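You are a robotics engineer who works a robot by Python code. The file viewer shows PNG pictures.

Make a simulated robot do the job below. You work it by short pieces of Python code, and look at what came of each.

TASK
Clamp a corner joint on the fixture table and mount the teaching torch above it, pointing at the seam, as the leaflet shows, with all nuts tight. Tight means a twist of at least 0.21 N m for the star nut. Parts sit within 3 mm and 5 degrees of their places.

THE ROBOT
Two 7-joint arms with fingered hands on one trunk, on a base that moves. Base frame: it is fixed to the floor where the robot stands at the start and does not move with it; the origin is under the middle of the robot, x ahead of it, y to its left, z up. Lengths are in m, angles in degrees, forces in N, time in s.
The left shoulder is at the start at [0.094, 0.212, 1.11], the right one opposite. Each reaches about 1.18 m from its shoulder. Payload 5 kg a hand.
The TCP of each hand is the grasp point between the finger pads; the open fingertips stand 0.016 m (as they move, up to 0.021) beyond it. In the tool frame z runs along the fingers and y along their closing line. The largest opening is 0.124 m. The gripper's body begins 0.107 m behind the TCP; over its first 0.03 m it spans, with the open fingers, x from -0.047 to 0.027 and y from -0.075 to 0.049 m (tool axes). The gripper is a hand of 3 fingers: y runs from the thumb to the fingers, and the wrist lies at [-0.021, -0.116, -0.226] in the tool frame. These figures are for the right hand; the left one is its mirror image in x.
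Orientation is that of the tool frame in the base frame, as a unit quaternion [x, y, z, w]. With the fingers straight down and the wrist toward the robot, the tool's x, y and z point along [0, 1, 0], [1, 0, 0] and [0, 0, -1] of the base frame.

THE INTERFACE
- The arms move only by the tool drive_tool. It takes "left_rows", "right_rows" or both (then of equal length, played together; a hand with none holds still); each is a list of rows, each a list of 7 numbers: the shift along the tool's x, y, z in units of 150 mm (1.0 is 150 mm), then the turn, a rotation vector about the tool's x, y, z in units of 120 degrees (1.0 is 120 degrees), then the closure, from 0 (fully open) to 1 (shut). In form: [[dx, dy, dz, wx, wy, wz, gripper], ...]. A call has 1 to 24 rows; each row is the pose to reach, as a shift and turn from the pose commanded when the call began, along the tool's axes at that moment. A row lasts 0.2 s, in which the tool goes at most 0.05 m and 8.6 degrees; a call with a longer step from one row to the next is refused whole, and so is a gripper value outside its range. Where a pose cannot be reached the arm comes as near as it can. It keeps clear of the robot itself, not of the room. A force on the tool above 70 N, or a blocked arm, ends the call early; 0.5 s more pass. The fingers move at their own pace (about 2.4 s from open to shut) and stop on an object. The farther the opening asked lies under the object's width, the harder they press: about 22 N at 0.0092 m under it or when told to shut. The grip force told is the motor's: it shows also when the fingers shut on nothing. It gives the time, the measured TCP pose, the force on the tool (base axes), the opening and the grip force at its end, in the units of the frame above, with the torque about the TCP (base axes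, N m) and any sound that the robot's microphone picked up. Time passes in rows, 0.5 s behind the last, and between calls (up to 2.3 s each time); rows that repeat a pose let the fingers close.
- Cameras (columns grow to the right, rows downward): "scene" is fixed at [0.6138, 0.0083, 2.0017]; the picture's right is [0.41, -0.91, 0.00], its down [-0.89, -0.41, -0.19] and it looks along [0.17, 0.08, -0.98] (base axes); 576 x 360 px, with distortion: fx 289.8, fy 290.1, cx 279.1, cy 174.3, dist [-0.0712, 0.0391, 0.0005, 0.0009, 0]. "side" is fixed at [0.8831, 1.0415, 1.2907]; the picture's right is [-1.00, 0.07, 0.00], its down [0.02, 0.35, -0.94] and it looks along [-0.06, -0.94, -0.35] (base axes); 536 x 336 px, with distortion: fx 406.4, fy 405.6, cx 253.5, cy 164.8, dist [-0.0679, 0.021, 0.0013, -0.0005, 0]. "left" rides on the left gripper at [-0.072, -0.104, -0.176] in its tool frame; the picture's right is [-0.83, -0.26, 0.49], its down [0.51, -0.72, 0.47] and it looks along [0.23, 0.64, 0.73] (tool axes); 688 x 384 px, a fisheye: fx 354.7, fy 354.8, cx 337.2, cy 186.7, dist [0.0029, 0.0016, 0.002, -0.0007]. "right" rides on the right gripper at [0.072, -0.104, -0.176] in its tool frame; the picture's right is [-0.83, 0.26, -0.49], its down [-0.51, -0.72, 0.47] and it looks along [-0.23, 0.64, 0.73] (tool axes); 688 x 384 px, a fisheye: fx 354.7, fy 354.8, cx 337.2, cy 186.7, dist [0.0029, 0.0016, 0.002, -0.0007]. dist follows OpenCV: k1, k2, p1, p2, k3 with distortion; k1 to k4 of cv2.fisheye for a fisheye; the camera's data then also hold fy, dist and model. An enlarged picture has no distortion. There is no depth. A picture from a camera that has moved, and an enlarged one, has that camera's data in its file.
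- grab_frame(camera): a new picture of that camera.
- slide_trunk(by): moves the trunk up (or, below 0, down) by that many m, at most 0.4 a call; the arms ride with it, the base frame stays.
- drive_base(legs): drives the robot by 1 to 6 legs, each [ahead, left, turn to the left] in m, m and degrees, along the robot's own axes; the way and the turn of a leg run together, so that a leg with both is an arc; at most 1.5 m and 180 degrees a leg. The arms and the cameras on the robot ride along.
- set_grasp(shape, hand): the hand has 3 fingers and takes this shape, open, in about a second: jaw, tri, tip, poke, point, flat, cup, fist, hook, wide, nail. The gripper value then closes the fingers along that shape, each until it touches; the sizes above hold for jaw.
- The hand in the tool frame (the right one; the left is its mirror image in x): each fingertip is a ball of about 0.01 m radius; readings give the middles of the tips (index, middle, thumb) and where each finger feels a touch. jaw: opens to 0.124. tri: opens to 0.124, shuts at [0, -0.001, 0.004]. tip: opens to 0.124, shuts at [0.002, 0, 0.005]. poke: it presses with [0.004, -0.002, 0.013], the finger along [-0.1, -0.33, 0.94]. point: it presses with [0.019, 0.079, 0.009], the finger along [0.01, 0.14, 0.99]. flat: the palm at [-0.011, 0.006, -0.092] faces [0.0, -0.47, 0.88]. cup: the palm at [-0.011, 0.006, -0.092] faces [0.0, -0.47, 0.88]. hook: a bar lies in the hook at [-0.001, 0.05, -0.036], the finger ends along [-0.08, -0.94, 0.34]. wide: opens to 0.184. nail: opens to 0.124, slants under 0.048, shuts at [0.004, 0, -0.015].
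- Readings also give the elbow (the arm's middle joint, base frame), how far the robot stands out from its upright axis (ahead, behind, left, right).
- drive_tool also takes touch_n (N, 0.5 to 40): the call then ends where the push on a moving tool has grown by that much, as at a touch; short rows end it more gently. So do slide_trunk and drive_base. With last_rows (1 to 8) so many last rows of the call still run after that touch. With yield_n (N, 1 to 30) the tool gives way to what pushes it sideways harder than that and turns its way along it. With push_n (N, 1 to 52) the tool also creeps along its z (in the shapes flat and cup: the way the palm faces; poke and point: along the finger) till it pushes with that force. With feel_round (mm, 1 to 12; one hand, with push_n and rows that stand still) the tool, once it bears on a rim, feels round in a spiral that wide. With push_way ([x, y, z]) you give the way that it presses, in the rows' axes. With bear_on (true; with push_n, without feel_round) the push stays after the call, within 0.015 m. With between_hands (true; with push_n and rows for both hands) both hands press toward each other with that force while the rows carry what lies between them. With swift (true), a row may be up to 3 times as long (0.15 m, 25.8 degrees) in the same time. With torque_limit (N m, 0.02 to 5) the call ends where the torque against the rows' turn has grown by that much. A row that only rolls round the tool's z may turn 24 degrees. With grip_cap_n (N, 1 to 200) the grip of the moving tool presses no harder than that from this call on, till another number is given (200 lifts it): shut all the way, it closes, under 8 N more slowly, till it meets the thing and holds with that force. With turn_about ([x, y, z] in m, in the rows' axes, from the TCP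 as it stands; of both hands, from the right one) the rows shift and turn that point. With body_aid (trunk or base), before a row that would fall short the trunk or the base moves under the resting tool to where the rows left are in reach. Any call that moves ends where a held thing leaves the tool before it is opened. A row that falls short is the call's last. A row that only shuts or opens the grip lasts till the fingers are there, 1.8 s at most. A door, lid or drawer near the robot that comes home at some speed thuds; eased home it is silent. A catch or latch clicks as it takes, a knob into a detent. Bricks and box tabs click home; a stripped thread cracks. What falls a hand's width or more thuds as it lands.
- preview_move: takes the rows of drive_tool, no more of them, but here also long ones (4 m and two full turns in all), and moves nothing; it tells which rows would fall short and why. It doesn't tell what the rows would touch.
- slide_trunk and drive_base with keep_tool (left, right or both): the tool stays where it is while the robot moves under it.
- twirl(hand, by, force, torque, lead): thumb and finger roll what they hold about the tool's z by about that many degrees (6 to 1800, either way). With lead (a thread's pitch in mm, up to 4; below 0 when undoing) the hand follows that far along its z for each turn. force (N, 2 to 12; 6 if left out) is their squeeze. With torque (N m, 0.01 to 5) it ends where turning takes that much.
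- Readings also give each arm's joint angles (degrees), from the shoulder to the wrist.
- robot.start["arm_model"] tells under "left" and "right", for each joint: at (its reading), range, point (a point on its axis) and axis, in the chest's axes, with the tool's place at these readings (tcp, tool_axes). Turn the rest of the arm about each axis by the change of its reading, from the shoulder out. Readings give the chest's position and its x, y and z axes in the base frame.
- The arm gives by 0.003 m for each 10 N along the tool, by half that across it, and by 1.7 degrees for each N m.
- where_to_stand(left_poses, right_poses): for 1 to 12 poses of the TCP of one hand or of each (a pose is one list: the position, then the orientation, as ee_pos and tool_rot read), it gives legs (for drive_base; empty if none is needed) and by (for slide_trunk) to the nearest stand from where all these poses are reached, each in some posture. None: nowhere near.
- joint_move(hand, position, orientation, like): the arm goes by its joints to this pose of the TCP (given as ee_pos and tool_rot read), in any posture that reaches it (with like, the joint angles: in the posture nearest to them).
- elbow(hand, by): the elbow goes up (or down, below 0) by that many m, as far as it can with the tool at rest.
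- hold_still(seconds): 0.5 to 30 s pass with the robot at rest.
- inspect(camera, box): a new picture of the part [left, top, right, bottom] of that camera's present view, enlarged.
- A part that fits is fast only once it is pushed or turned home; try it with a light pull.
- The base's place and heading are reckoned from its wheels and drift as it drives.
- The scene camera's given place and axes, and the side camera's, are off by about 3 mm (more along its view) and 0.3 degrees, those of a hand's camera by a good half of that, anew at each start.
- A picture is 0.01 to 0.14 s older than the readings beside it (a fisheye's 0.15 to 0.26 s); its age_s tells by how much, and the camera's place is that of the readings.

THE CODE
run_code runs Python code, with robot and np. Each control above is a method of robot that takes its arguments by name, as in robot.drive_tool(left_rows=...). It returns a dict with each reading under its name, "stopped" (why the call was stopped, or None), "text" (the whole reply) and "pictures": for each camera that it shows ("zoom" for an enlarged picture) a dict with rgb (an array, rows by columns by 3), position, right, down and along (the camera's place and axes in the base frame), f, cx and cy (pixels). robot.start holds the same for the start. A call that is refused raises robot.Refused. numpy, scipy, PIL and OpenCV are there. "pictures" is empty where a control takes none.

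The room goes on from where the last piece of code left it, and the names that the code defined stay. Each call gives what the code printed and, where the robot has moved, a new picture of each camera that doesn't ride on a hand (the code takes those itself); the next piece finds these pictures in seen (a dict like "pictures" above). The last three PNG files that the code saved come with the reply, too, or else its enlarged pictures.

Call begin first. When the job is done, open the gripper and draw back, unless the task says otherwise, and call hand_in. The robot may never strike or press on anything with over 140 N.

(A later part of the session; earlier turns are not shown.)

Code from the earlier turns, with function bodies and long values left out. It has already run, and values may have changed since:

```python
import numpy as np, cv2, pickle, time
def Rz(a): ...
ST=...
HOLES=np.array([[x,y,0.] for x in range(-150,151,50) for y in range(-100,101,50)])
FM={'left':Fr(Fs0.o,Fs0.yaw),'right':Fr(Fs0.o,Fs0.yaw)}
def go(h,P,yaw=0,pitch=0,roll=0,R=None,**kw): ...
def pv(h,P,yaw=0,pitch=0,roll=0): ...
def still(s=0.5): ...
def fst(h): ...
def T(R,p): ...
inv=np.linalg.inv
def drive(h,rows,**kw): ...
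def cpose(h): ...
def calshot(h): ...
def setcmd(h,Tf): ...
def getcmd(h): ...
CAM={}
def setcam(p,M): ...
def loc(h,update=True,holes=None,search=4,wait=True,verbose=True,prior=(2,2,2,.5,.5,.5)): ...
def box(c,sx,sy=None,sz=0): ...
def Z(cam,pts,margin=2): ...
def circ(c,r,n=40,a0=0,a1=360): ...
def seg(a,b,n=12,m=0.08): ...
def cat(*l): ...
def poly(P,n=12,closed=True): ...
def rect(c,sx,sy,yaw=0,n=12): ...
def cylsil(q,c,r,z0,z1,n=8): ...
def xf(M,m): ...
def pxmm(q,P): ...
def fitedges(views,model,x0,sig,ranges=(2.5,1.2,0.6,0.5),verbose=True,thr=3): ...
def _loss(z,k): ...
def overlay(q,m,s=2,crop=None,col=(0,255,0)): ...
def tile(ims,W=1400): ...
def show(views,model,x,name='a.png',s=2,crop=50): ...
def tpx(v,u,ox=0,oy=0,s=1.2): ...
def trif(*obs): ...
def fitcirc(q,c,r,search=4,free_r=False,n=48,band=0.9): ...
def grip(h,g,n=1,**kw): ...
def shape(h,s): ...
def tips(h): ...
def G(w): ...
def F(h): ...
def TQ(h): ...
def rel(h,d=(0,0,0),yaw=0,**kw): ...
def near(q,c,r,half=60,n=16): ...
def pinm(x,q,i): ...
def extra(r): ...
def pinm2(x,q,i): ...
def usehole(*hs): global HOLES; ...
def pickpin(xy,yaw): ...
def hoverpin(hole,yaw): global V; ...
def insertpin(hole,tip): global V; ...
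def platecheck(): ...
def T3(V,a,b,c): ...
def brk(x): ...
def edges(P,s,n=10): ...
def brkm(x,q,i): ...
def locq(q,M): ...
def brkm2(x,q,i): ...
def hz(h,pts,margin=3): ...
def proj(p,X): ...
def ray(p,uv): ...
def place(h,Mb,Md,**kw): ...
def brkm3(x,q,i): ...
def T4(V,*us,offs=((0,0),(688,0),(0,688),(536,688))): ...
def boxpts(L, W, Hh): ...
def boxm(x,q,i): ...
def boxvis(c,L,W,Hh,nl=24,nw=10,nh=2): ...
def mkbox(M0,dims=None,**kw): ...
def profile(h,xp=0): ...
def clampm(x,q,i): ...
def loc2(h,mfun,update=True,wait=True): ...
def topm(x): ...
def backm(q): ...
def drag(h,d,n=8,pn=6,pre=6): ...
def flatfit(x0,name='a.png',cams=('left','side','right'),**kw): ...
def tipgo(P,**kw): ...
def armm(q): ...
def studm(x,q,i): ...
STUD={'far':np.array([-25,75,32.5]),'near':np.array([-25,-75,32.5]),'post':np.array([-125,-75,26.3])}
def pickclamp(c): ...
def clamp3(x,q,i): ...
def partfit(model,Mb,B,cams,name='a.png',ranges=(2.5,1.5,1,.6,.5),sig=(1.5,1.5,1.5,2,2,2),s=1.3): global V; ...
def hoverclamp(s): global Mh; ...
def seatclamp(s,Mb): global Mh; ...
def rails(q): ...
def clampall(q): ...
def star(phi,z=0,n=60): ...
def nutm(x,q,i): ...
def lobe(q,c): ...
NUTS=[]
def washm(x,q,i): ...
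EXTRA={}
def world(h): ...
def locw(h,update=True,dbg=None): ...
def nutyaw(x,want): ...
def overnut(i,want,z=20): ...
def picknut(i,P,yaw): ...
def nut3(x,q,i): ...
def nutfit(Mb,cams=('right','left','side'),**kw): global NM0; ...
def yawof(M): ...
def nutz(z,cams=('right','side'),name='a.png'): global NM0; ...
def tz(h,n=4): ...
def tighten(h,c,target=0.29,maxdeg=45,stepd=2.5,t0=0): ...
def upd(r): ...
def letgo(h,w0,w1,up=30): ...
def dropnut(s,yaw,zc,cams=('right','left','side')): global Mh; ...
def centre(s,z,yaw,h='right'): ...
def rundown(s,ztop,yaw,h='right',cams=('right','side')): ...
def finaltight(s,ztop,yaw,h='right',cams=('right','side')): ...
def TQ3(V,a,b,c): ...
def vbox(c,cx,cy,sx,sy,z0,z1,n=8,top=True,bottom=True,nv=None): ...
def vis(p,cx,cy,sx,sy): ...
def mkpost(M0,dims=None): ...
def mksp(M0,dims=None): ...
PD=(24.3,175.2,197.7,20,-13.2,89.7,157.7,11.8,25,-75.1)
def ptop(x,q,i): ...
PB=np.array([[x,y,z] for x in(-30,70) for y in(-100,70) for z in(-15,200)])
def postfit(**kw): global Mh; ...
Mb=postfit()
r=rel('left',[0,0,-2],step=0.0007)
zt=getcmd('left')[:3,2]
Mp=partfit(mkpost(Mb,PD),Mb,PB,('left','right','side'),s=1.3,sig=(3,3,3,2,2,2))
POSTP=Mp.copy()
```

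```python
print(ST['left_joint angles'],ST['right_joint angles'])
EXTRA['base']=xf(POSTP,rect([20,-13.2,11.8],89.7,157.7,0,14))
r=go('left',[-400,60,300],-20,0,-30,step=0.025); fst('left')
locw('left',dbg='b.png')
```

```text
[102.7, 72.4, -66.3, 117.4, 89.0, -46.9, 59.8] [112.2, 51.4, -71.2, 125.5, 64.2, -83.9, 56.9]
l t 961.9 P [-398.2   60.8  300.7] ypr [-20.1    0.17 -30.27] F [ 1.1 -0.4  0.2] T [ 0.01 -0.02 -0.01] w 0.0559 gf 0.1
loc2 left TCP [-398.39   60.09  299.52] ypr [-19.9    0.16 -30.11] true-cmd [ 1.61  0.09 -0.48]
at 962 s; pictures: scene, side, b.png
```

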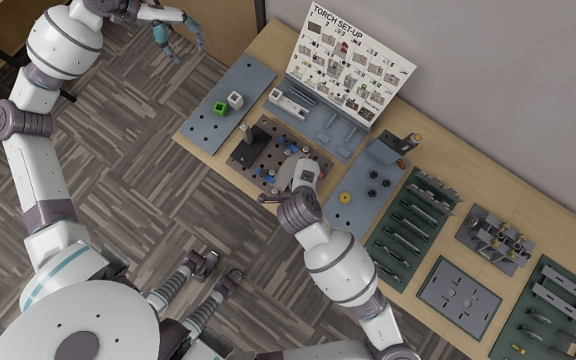

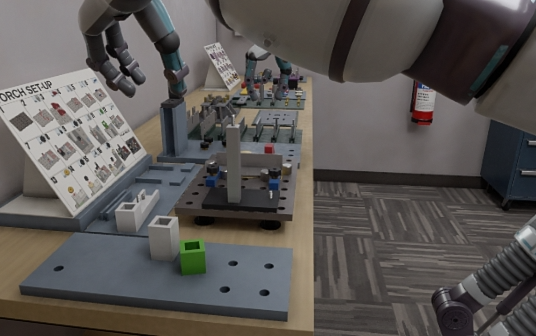

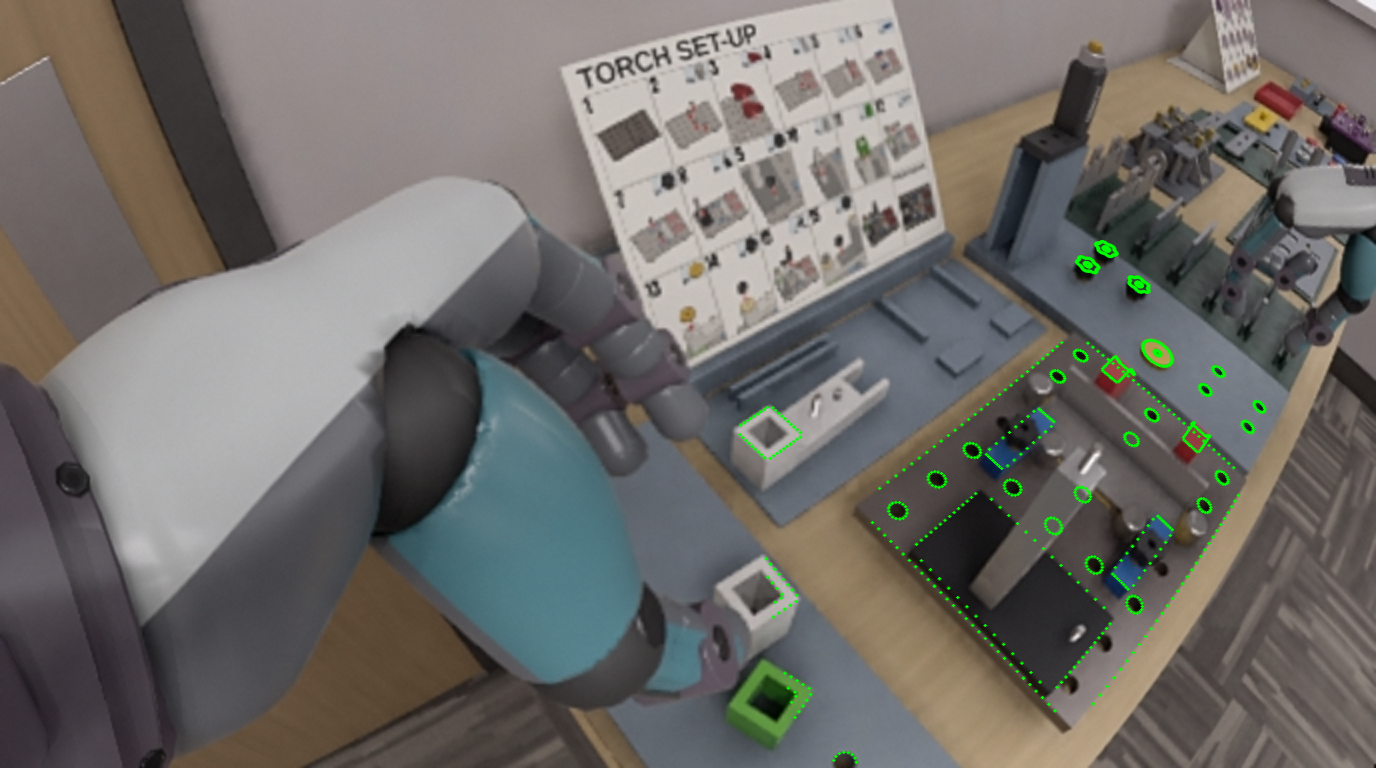

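```python
P,yaw=overnut(2,20); print(P,yaw); fst('right')
x=NUTS[2]; Mn=nutfit(T(Rz(x[3]),x[:3]),('right','scene'),s=2)
```

```text
loc2 right TCP [362.6  119.44 121.  ] ypr [25.98 -0.03 -0.1 ] true-cmd [ 0.97 -0.28  1.  ]
loc2 right TCP [361.51 119.94  18.96] ypr [25.99  0.12  0.06] true-cmd [-0.13  0.22 -1.04]
[361.6351 119.72     0.    ] 26.052527754246526
r t 967.3 P [361.1 119.8  19.2] ypr [26.08  0.05 -0.25] F [ 0.1  0.4 -0.4] T [0.03 0.02 0.01] w 0.0392 gf 0.1
fit [361.29 119.87 -15.17  -1.42   1.74  28.1 ] sd [0.03 0.08 0.15 0.32 0.33 0.27] inl ['0.71', '0.67']
axis tilt [1.33 1.79] bottom [360.78 119.19 -37.15]
at 967 s; pictures: scene, side, b.png, a.png
```

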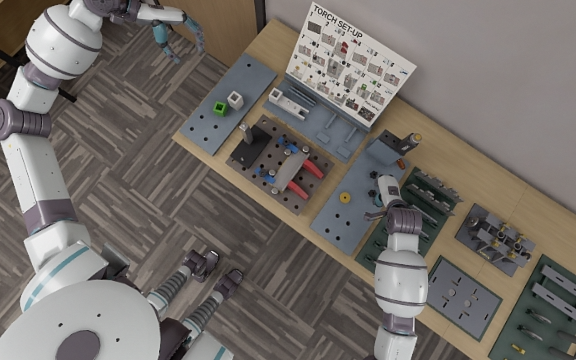

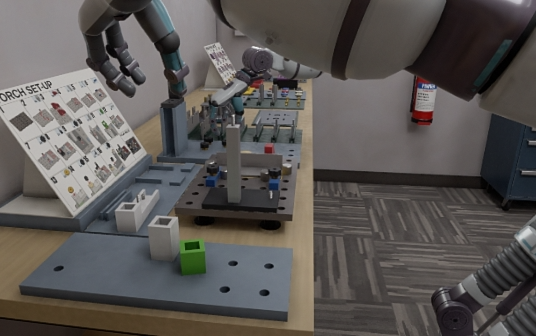

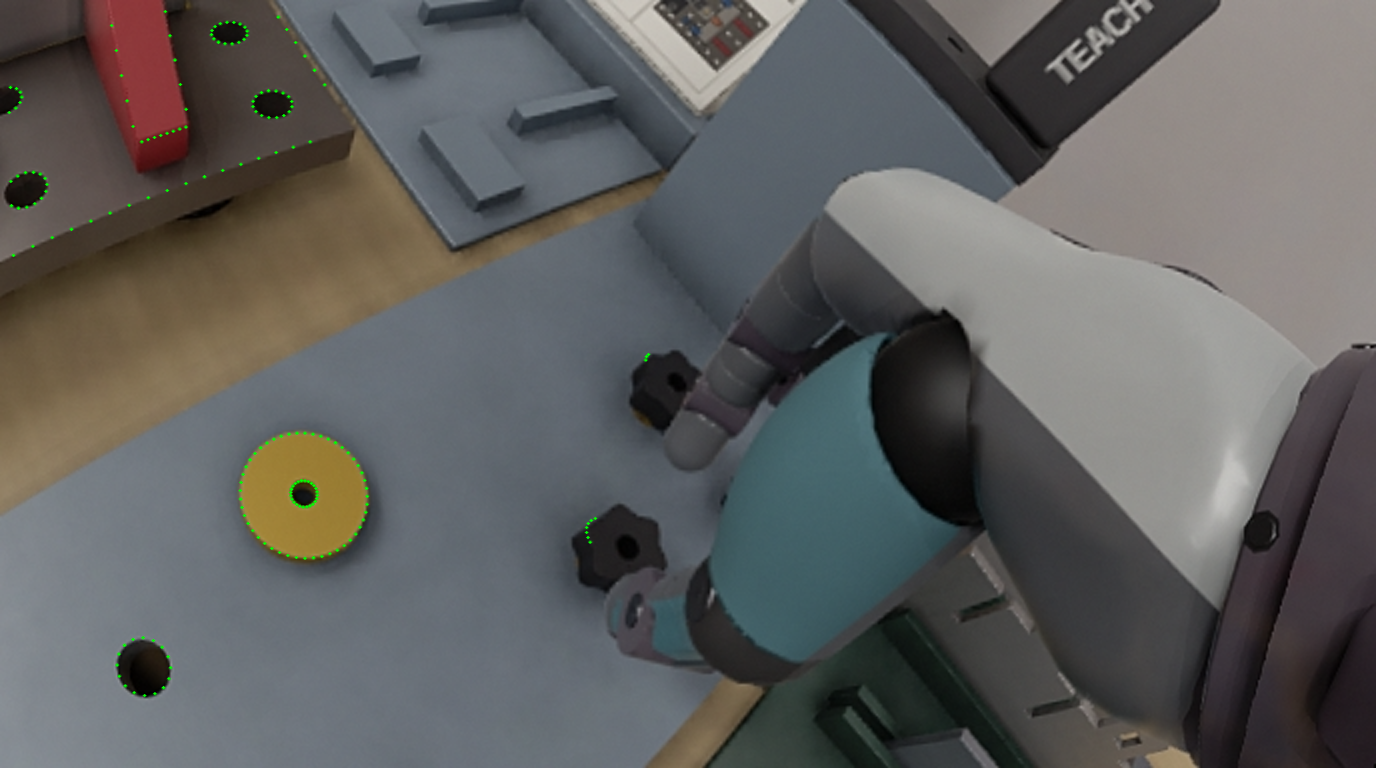

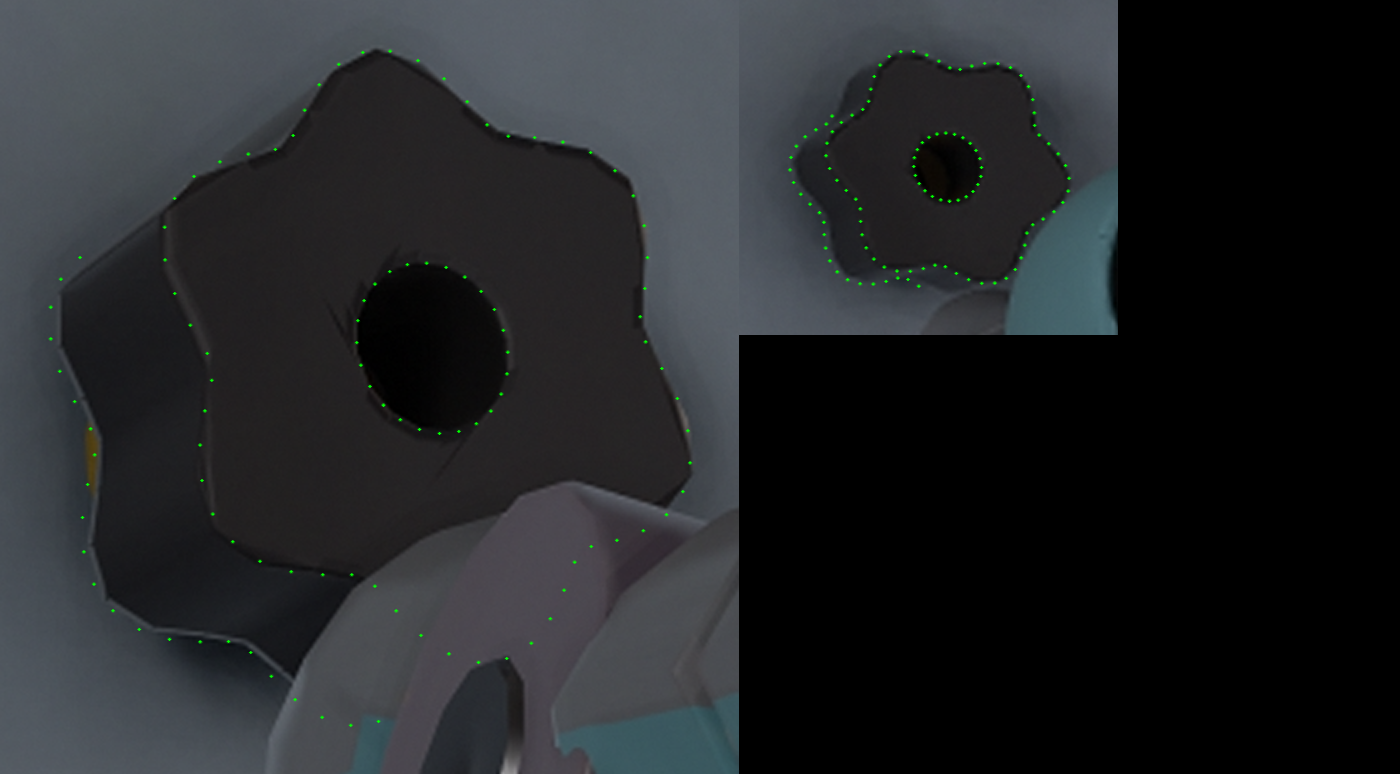

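```python
Mh=picknut(2,P,yaw)
if Mh is not None:
    go('right',[120,-60,140],-10,step=0.025); go('right',[-60,-120,130],-45,step=0.02); fst('right')
    locw('right',dbg='b.png'); print(ST['right_joint angles'], ST["right joints allow a turn about the tool's z of"] if "right joints allow a turn about the tool's z of" in ST else '')
```

```text
r t 972.0 P [360.3 120.2 -15. ] ypr [25.99  0.14 -0.18] F [ 1.3 -0.   0.3] T [-0.01  0.02 -0.01] w 0.0263 gf 12.0
[[0.0012, 0.0169, 0.0043], None, [0.0019, -0.0132, 0.0029]] [[1.3, 24.3, 5.4], [-11.3, -2.7, -71.4], [1.4, -21.2, 2.6]]
r t 975.0 P [360.6 119.9 125.3] ypr [25.99  0.21 -0.27] F [ 0.  -0.1 -1. ] T [-0.02  0.02 -0.01] w 0.0263 gf 11.7
r t 981.3 P [ -61.3 -121.1  131.2] ypr [-44.52  -0.03  -0.11] F [ 0.5 -0.2 -0.4] T [ 0.04 -0.02  0.  ] w 0.0265 gf 11.6
loc2 right TCP [ -62.   -121.14  129.91] ypr [-44.62   0.02  -0.12] true-cmd [-2.   -1.14 -0.09]
[133.3, 15.3, -100.6, 119.5, 79.6, -108.1, 145.0] [30.0, -300.0]
at 982 s; pictures: scene, side, b.png
```

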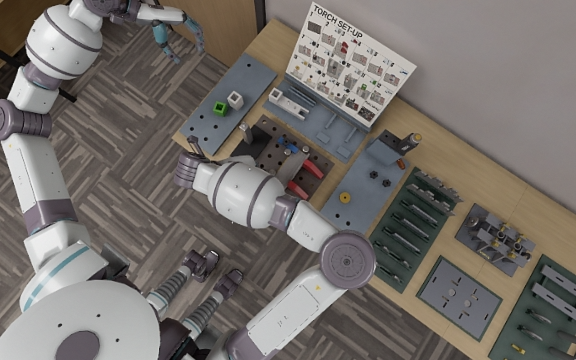

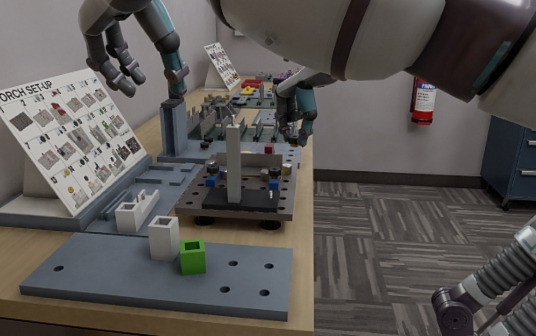

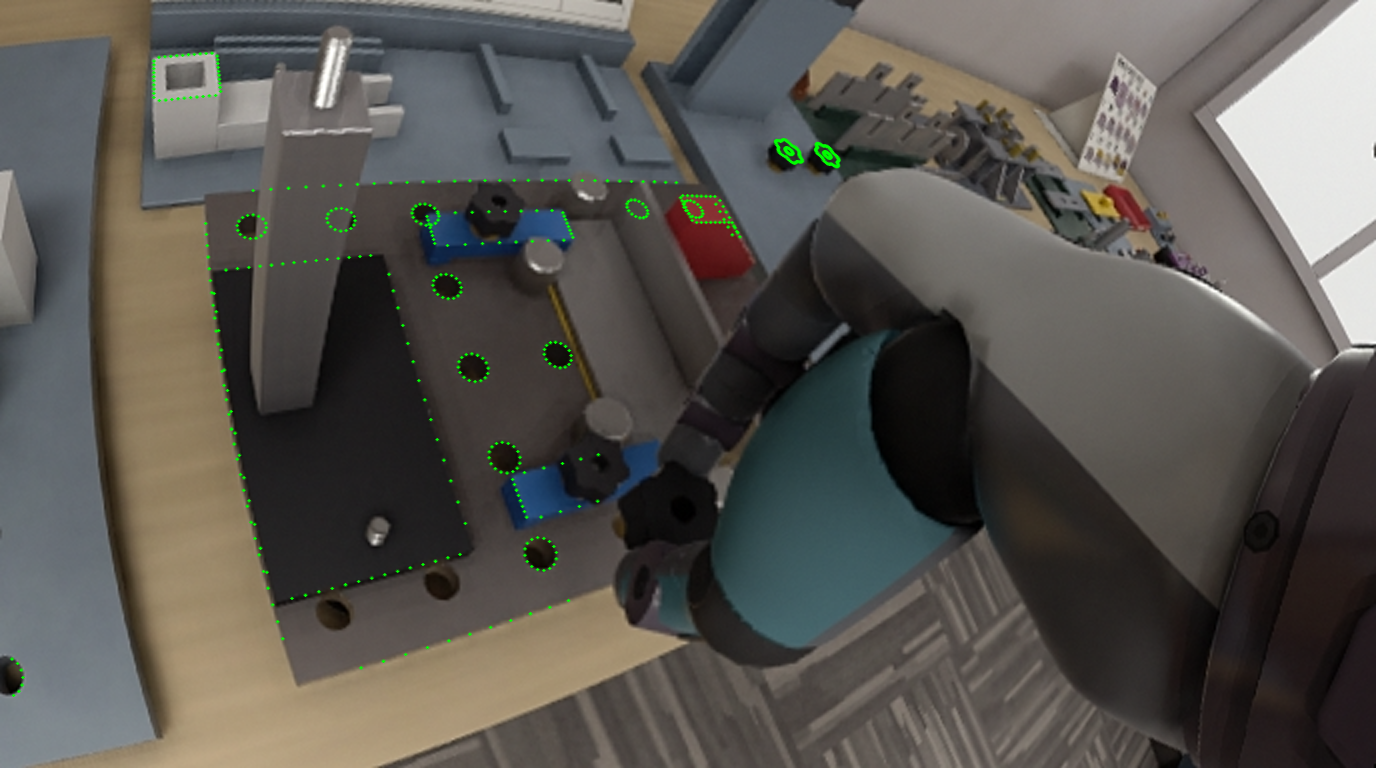

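```python
HOLES=np.vstack([HOLES,[[-150,-100,0],[-100,-100,0]]])
s=STUD['post'].copy(); yaw=-35; h='right'
go(h,[-100,-115,100],yaw,step=0.015); locw(h)
go(h,[s[0],s[1]-15,80],yaw,step=0.008,touch_n=4); go(h,[s[0],s[1],s[2]+30],yaw,step=0.005,touch_n=4); fst(h)
locw(h,dbg='b.png'); locw('left',dbg='c.png')
print(ST['right_joint angles'], ST.get("right joints allow a turn about the tool's z of"), FM['right'].f(np.array(ST['right_elbow'])))
Mb=nutfit(CAM[h][2]@Mh,('right','side'),s=2)
```

```text
loc2 right TCP [ -99.38 -115.39   99.99] ypr [-35.1   -0.15   0.24] true-cmd [ 0.62 -0.39 -0.01]
r t 988.0 P [-122.2  -74.4   57.2] ypr [-35.02   0.4    0.08] F [-0.4  0.4 -0.1] T [-0.02  0.03 -0.02] w 0.0266 gf 12.2
loc2 right TCP [-124.07  -75.03   56.88] ypr [-35.21   0.46   0.  ] true-cmd [ 0.93 -0.03  0.58]
loc2 left TCP [-398.38   59.76  299.57] ypr [-19.87   0.19 -30.09] true-cmd [ 0.01 -0.33  0.05]
[130.0, 8.2, -108.3, 110.3, 70.4, -97.5, 136.9] [40.0, -100.0] [ 243.5265 -152.8045  426.245 ]
fit [-123.45  -73.46   58.94   -0.41    1.02  -37.05] sd [0.06 0.04 0.05 0.19 0.17 0.35] inl ['0.66', '0.72']
axis tilt [1.08 0.07] bottom [-123.86  -73.48   36.95]
at 989 s; pictures: scene, side, b.png, c.png, a.png
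```

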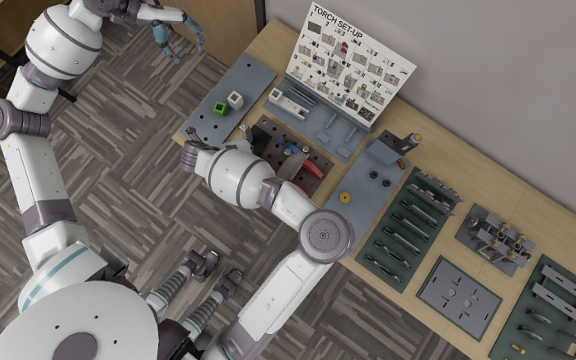

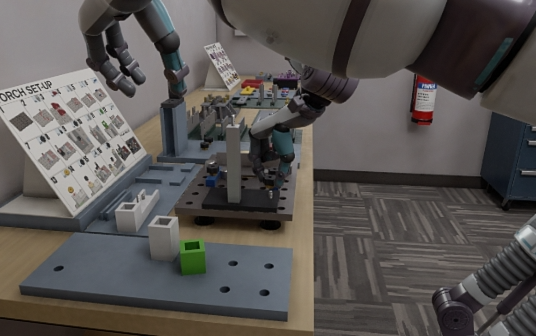

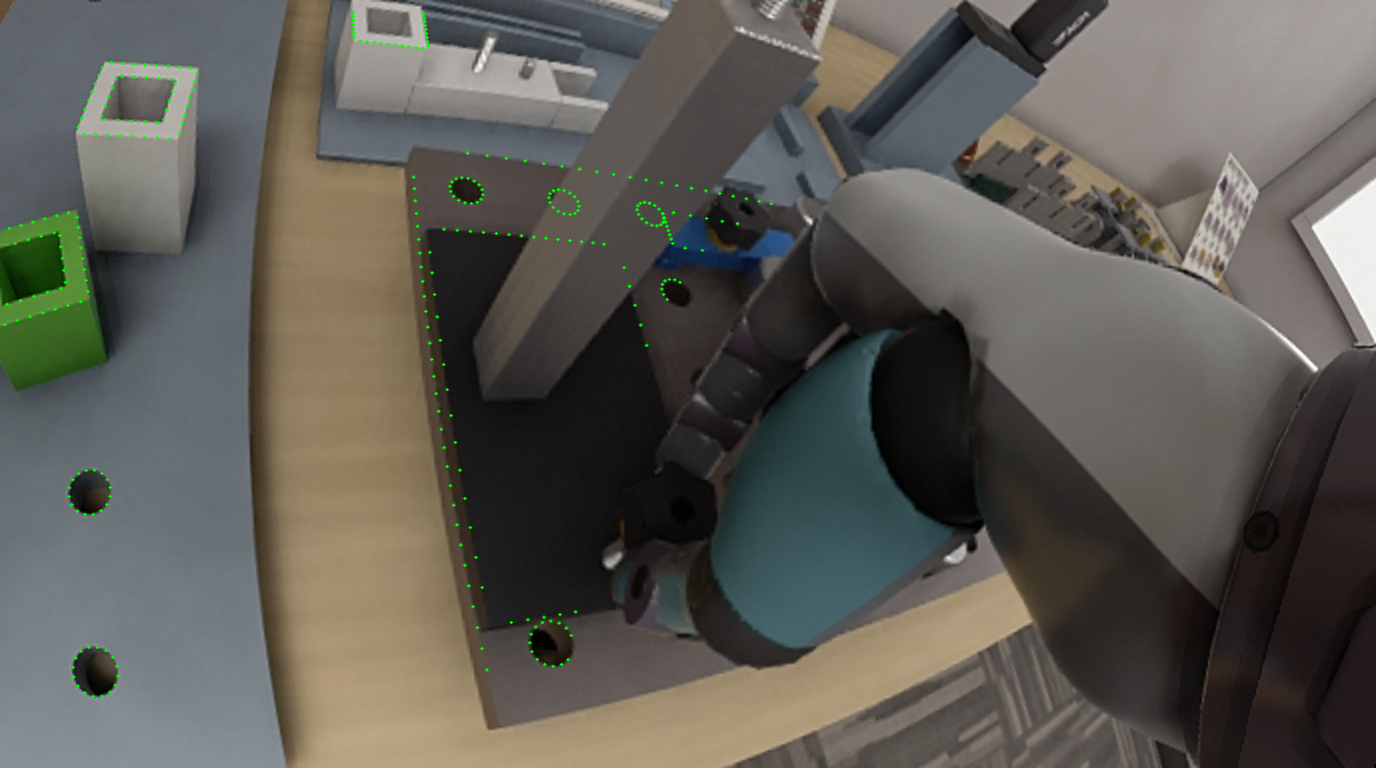

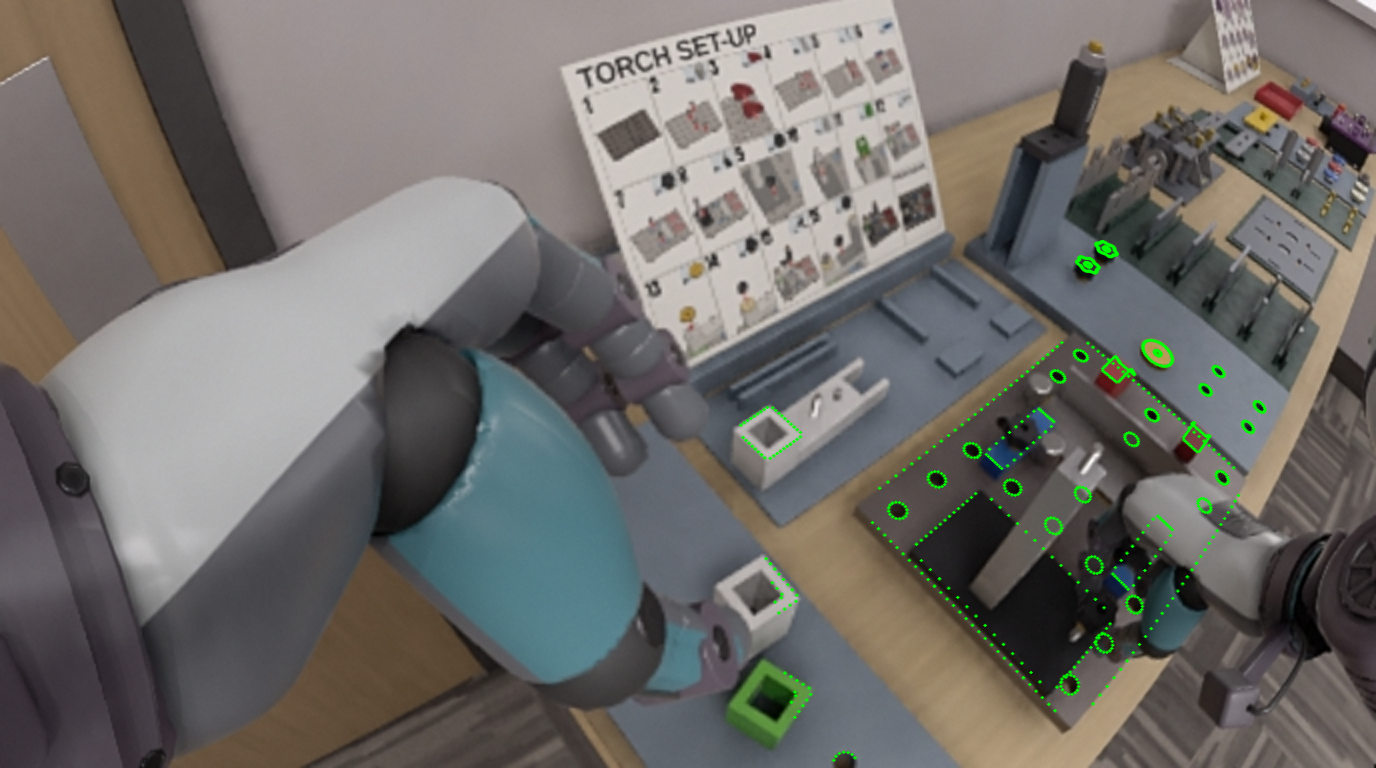

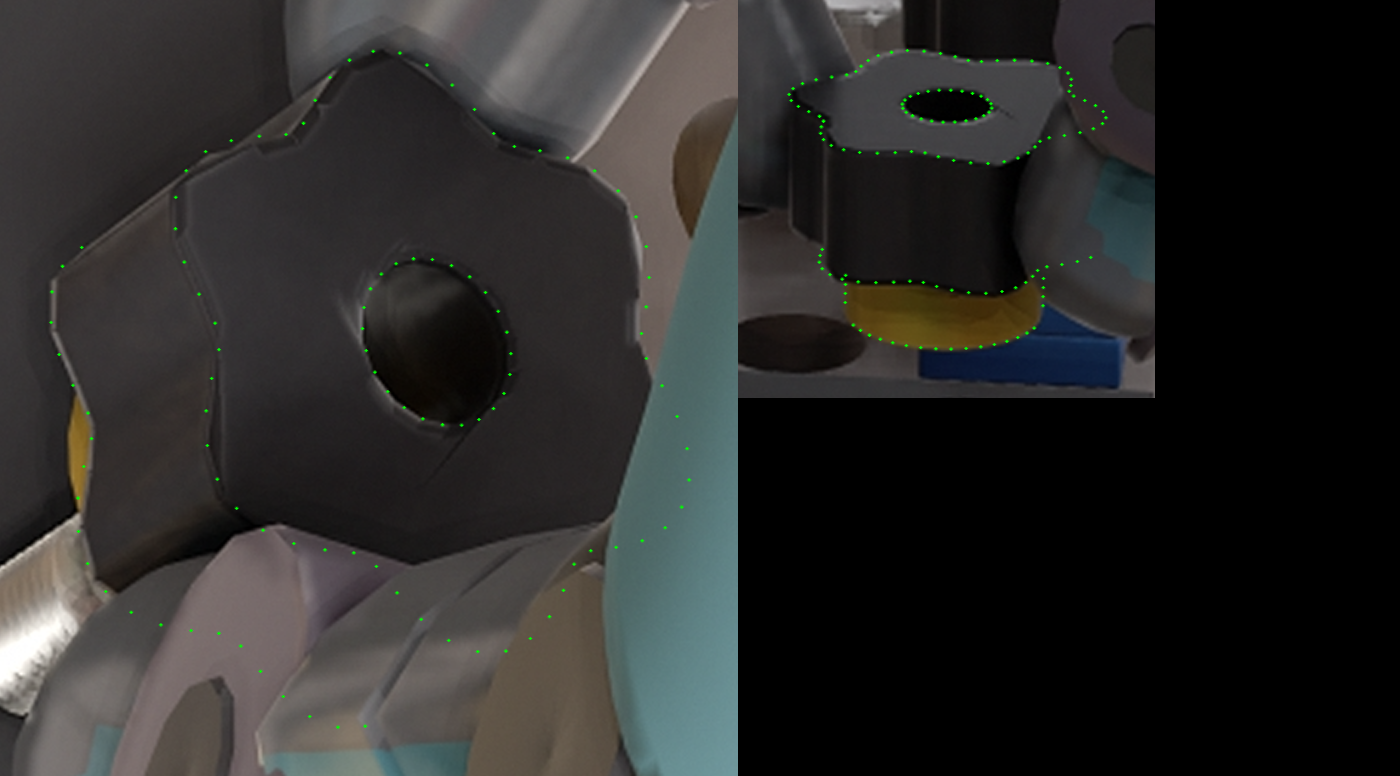

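```python
cams=('right','left','side')
Mb=nutfit(Mb,cams,s=2); Mh=inv(CAM[h][2])@Mb
place(h,Mb,T(Rz(yawof(Mb)),[s[0],s[1],s[2]+22+3]),step=0.002,astep=1); locw(h,dbg='b.png')
Mb=nutfit(CAM[h][2]@Mh,cams,s=2,ranges=(1.5,1.2,.8,.5)); Mh=inv(CAM[h][2])@Mb
M2=nutfit(Mb,('left','side'),s=3,ranges=(1.2,.8,.5),name='c.png')
```

```text
fit [-123.53  -73.62   59.03    0.17    1.47  -36.95] sd [0.05 0.02 0.04 0.16 0.15 0.22] inl ['0.61', '0.50', '0.68']
axis tilt [ 1.32 -0.62] bottom [-124.04  -73.38   37.04]
loc2 right TCP [-125.44  -77.27   49.14] ypr [-35.12   0.31  -1.64] true-cmd [ 0.05 -0.83 -0.02]
fit [-125.39  -75.78   51.81   -0.73    0.05  -37.22] sd [0.05 0.03 0.04 0.18 0.17 0.27] inl ['0.55', '0.51', '0.66']
axis tilt [0.27 0.66] bottom [-125.5   -76.04   29.81]
fit [-125.68  -75.68   51.95   -0.9    -0.17  -37.29] sd [0.06 0.03 0.04 0.17 0.16 0.31] inl ['0.52', '0.67']
axis tilt [0.12 0.89] bottom [-125.72  -76.02   29.95]
at 991 s; pictures: scene, side, b.png, a.png, c.png
```

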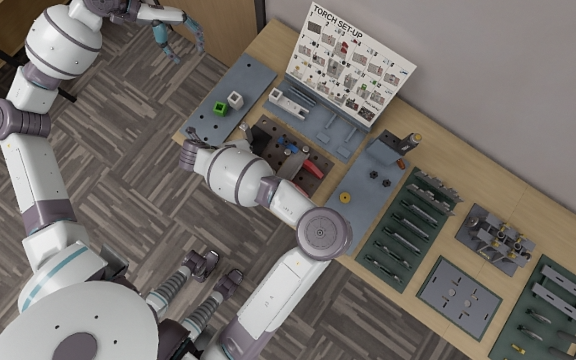

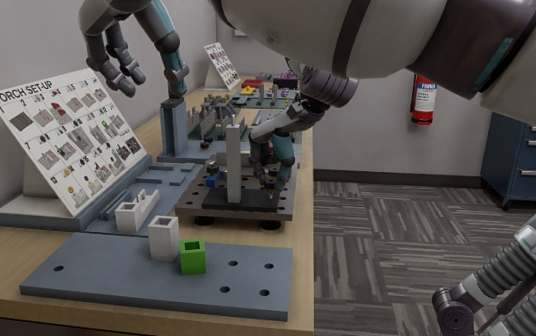

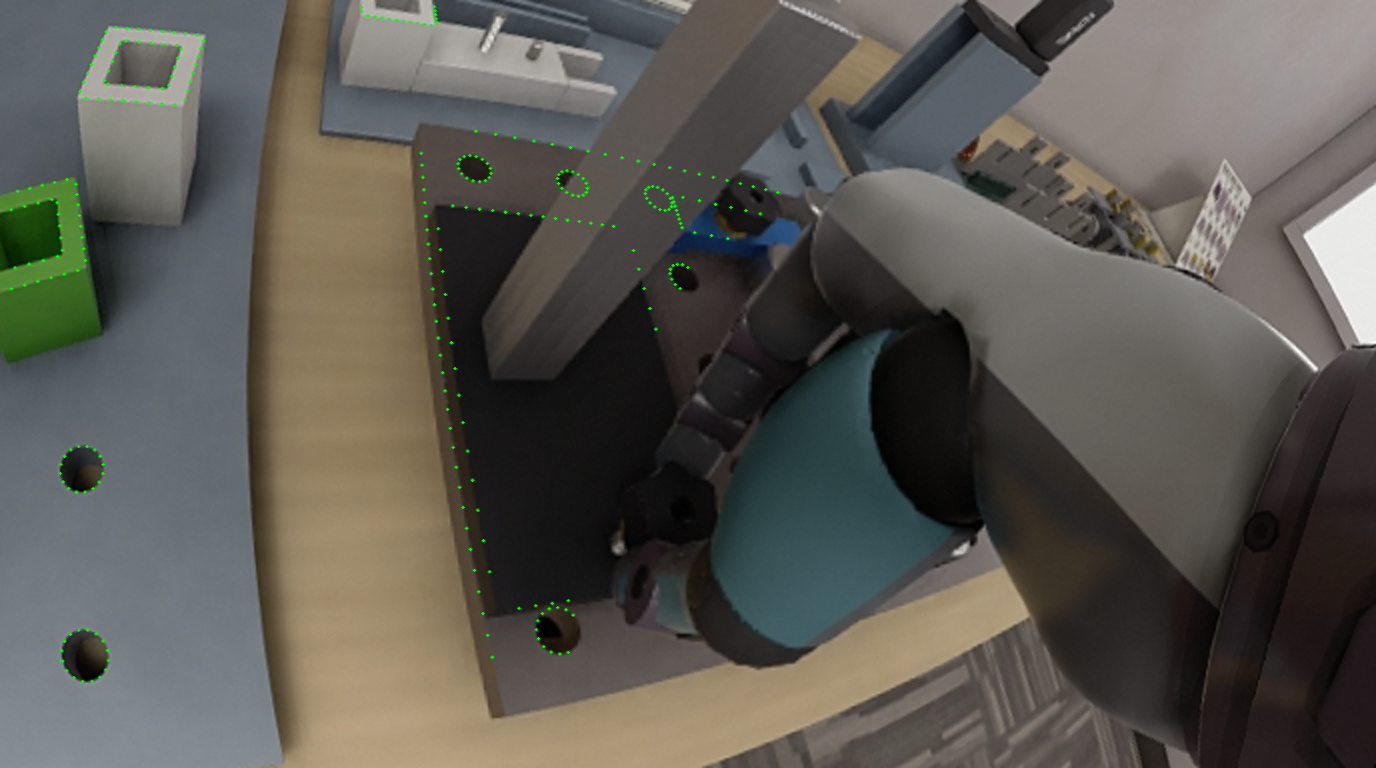

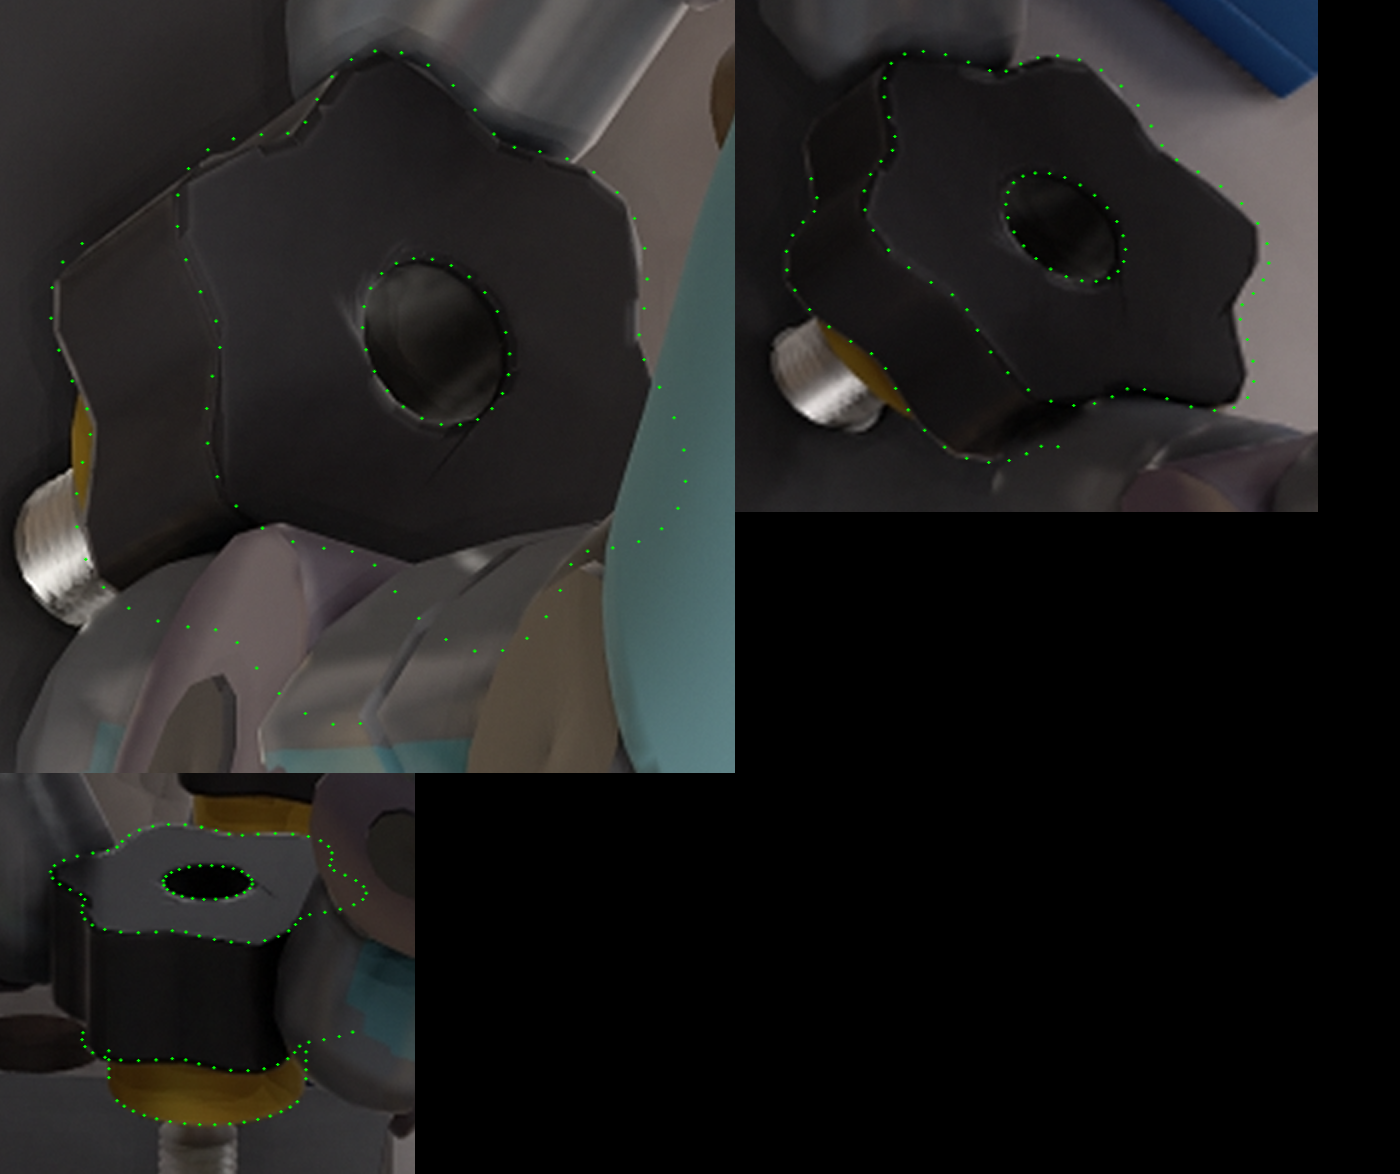

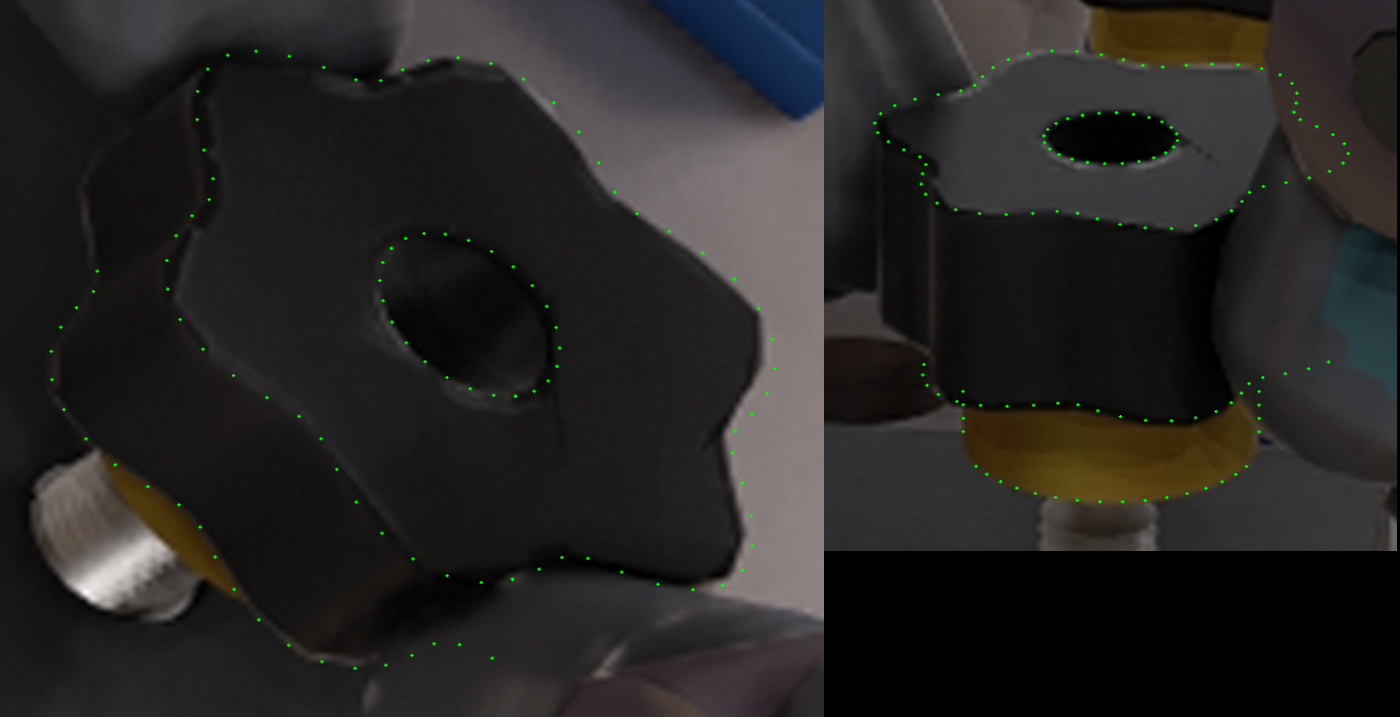

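```python
rel(h,[0.55,0.95,-1.0],step=0.001); locw(h)
Mb=nutfit(CAM[h][2]@Mh,cams,s=2,ranges=(1.2,.8,.5)); Mh=inv(CAM[h][2])@Mb
b=Mb[:3,3]-22*Mb[:3,2]; d=s[:2]-b[:2]; print('d',d)
if np.linalg.norm(d)<0.9:
    rel(h,[d[0],d[1],-0.5],step=0.001)
    r=rel(h,[0,0,-15],step=0.0007,touch_n=2.5); still(); fst(h); locw(h,update=False)
    Mb=nutfit(CAM[h][2]@Mh,cams,s=2,ranges=(1.2,.8,.5))
```

```text
loc2 right TCP [-124.67  -75.97   48.26] ypr [-35.11   0.29  -1.7 ] true-cmd [0.22 0.35 0.12]
fit [-124.49  -74.51   50.75   -0.95   -0.    -36.82] sd [0.05 0.03 0.04 0.14 0.17 0.27] inl ['0.63', '0.54', '0.67']
axis tilt [0.29 0.88] bottom [-124.6   -74.85   28.76]
d [-0.3988 -0.1501]
STOP stopped in row 19 (right hand): the force on the tool changed by as much as was asked; the commanded pose now lies on the row's line, as far along as the tool got
r t 996.9 P [-125.1  -75.8   35.8] ypr [-35.13   0.15  -1.79] F [-1.2 -0.2 -1. ] T [-0.05  0.06  0.  ] w 0.0265 gf 12.3
loc2 right TCP [-125.28  -75.75   35.47] ypr [-35.07   0.15  -1.68] true-cmd [-0.19  0.01 -0.37]
fit [-125.23  -74.99   37.81   -0.83    0.51  -36.47] sd [0.05 0.02 0.04 0.16 0.16 0.22] inl ['0.64', '0.53', '0.66']
axis tilt [0.73 0.62] bottom [-125.51  -75.22   15.81]
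at 997 s; pictures: scene, side, a.png
```

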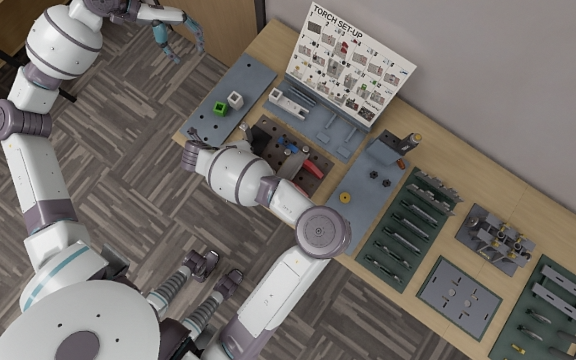

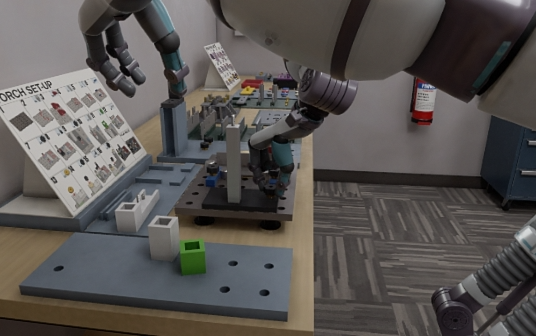

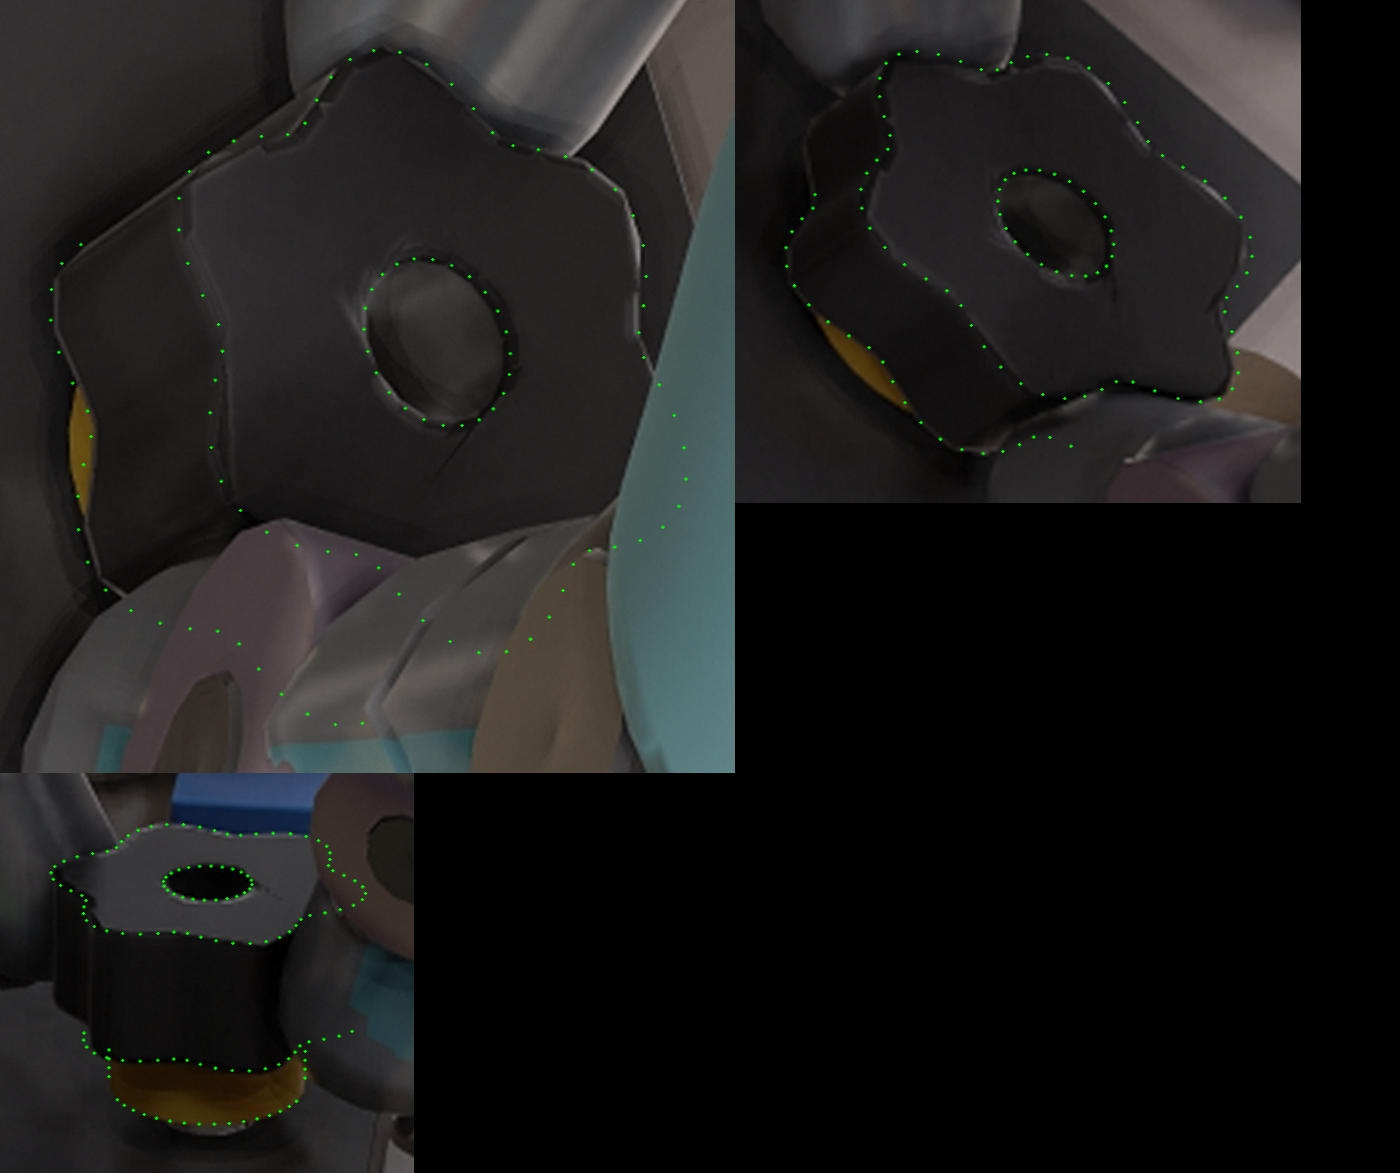

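```python
x=rundown(s,37.7,yaw,cams=('right','left','side')); print(x, ST['right_joint angles'])
```

```text
loc2 right TCP [-125.12  -75.66   35.57] ypr [-35.06   0.24  -1.66] true-cmd [-0.04  0.1  -0.27]
loc2 right TCP [-124.41  -74.24   35.64] ypr [-35.09   0.26  -0.11] true-cmd [-0.41  0.73 -0.06]
the twist at the wrist rose to the torque asked for {'fingers rolled': 856.0, 'strokes': 23}
r t 1067.7 P [-123.2  -74.9   33.6] ypr [ 3.91 -0.14  0.88] F [-0.1  0.5 -0.6] T [0.01 0.02 0.01] w 0.0399 gf 0.0
loc2 right TCP [-123.31  -75.58   34.12] ypr [ 3.75 -0.28  0.75] true-cmd [-0.09 -0.7   0.48]
fit [-124.9   -75.02   33.79   10.4 ] sd [0.04 0.03 0.03 0.24] inl ['0.62', '0.40', '0.78']
[-124.9026  -75.0184   33.7916   10.4032] [127.0, 18.7, -108.3, 118.7, 52.8, -78.0, 104.8]
at 1068 s; pictures: scene, side, a.png
```

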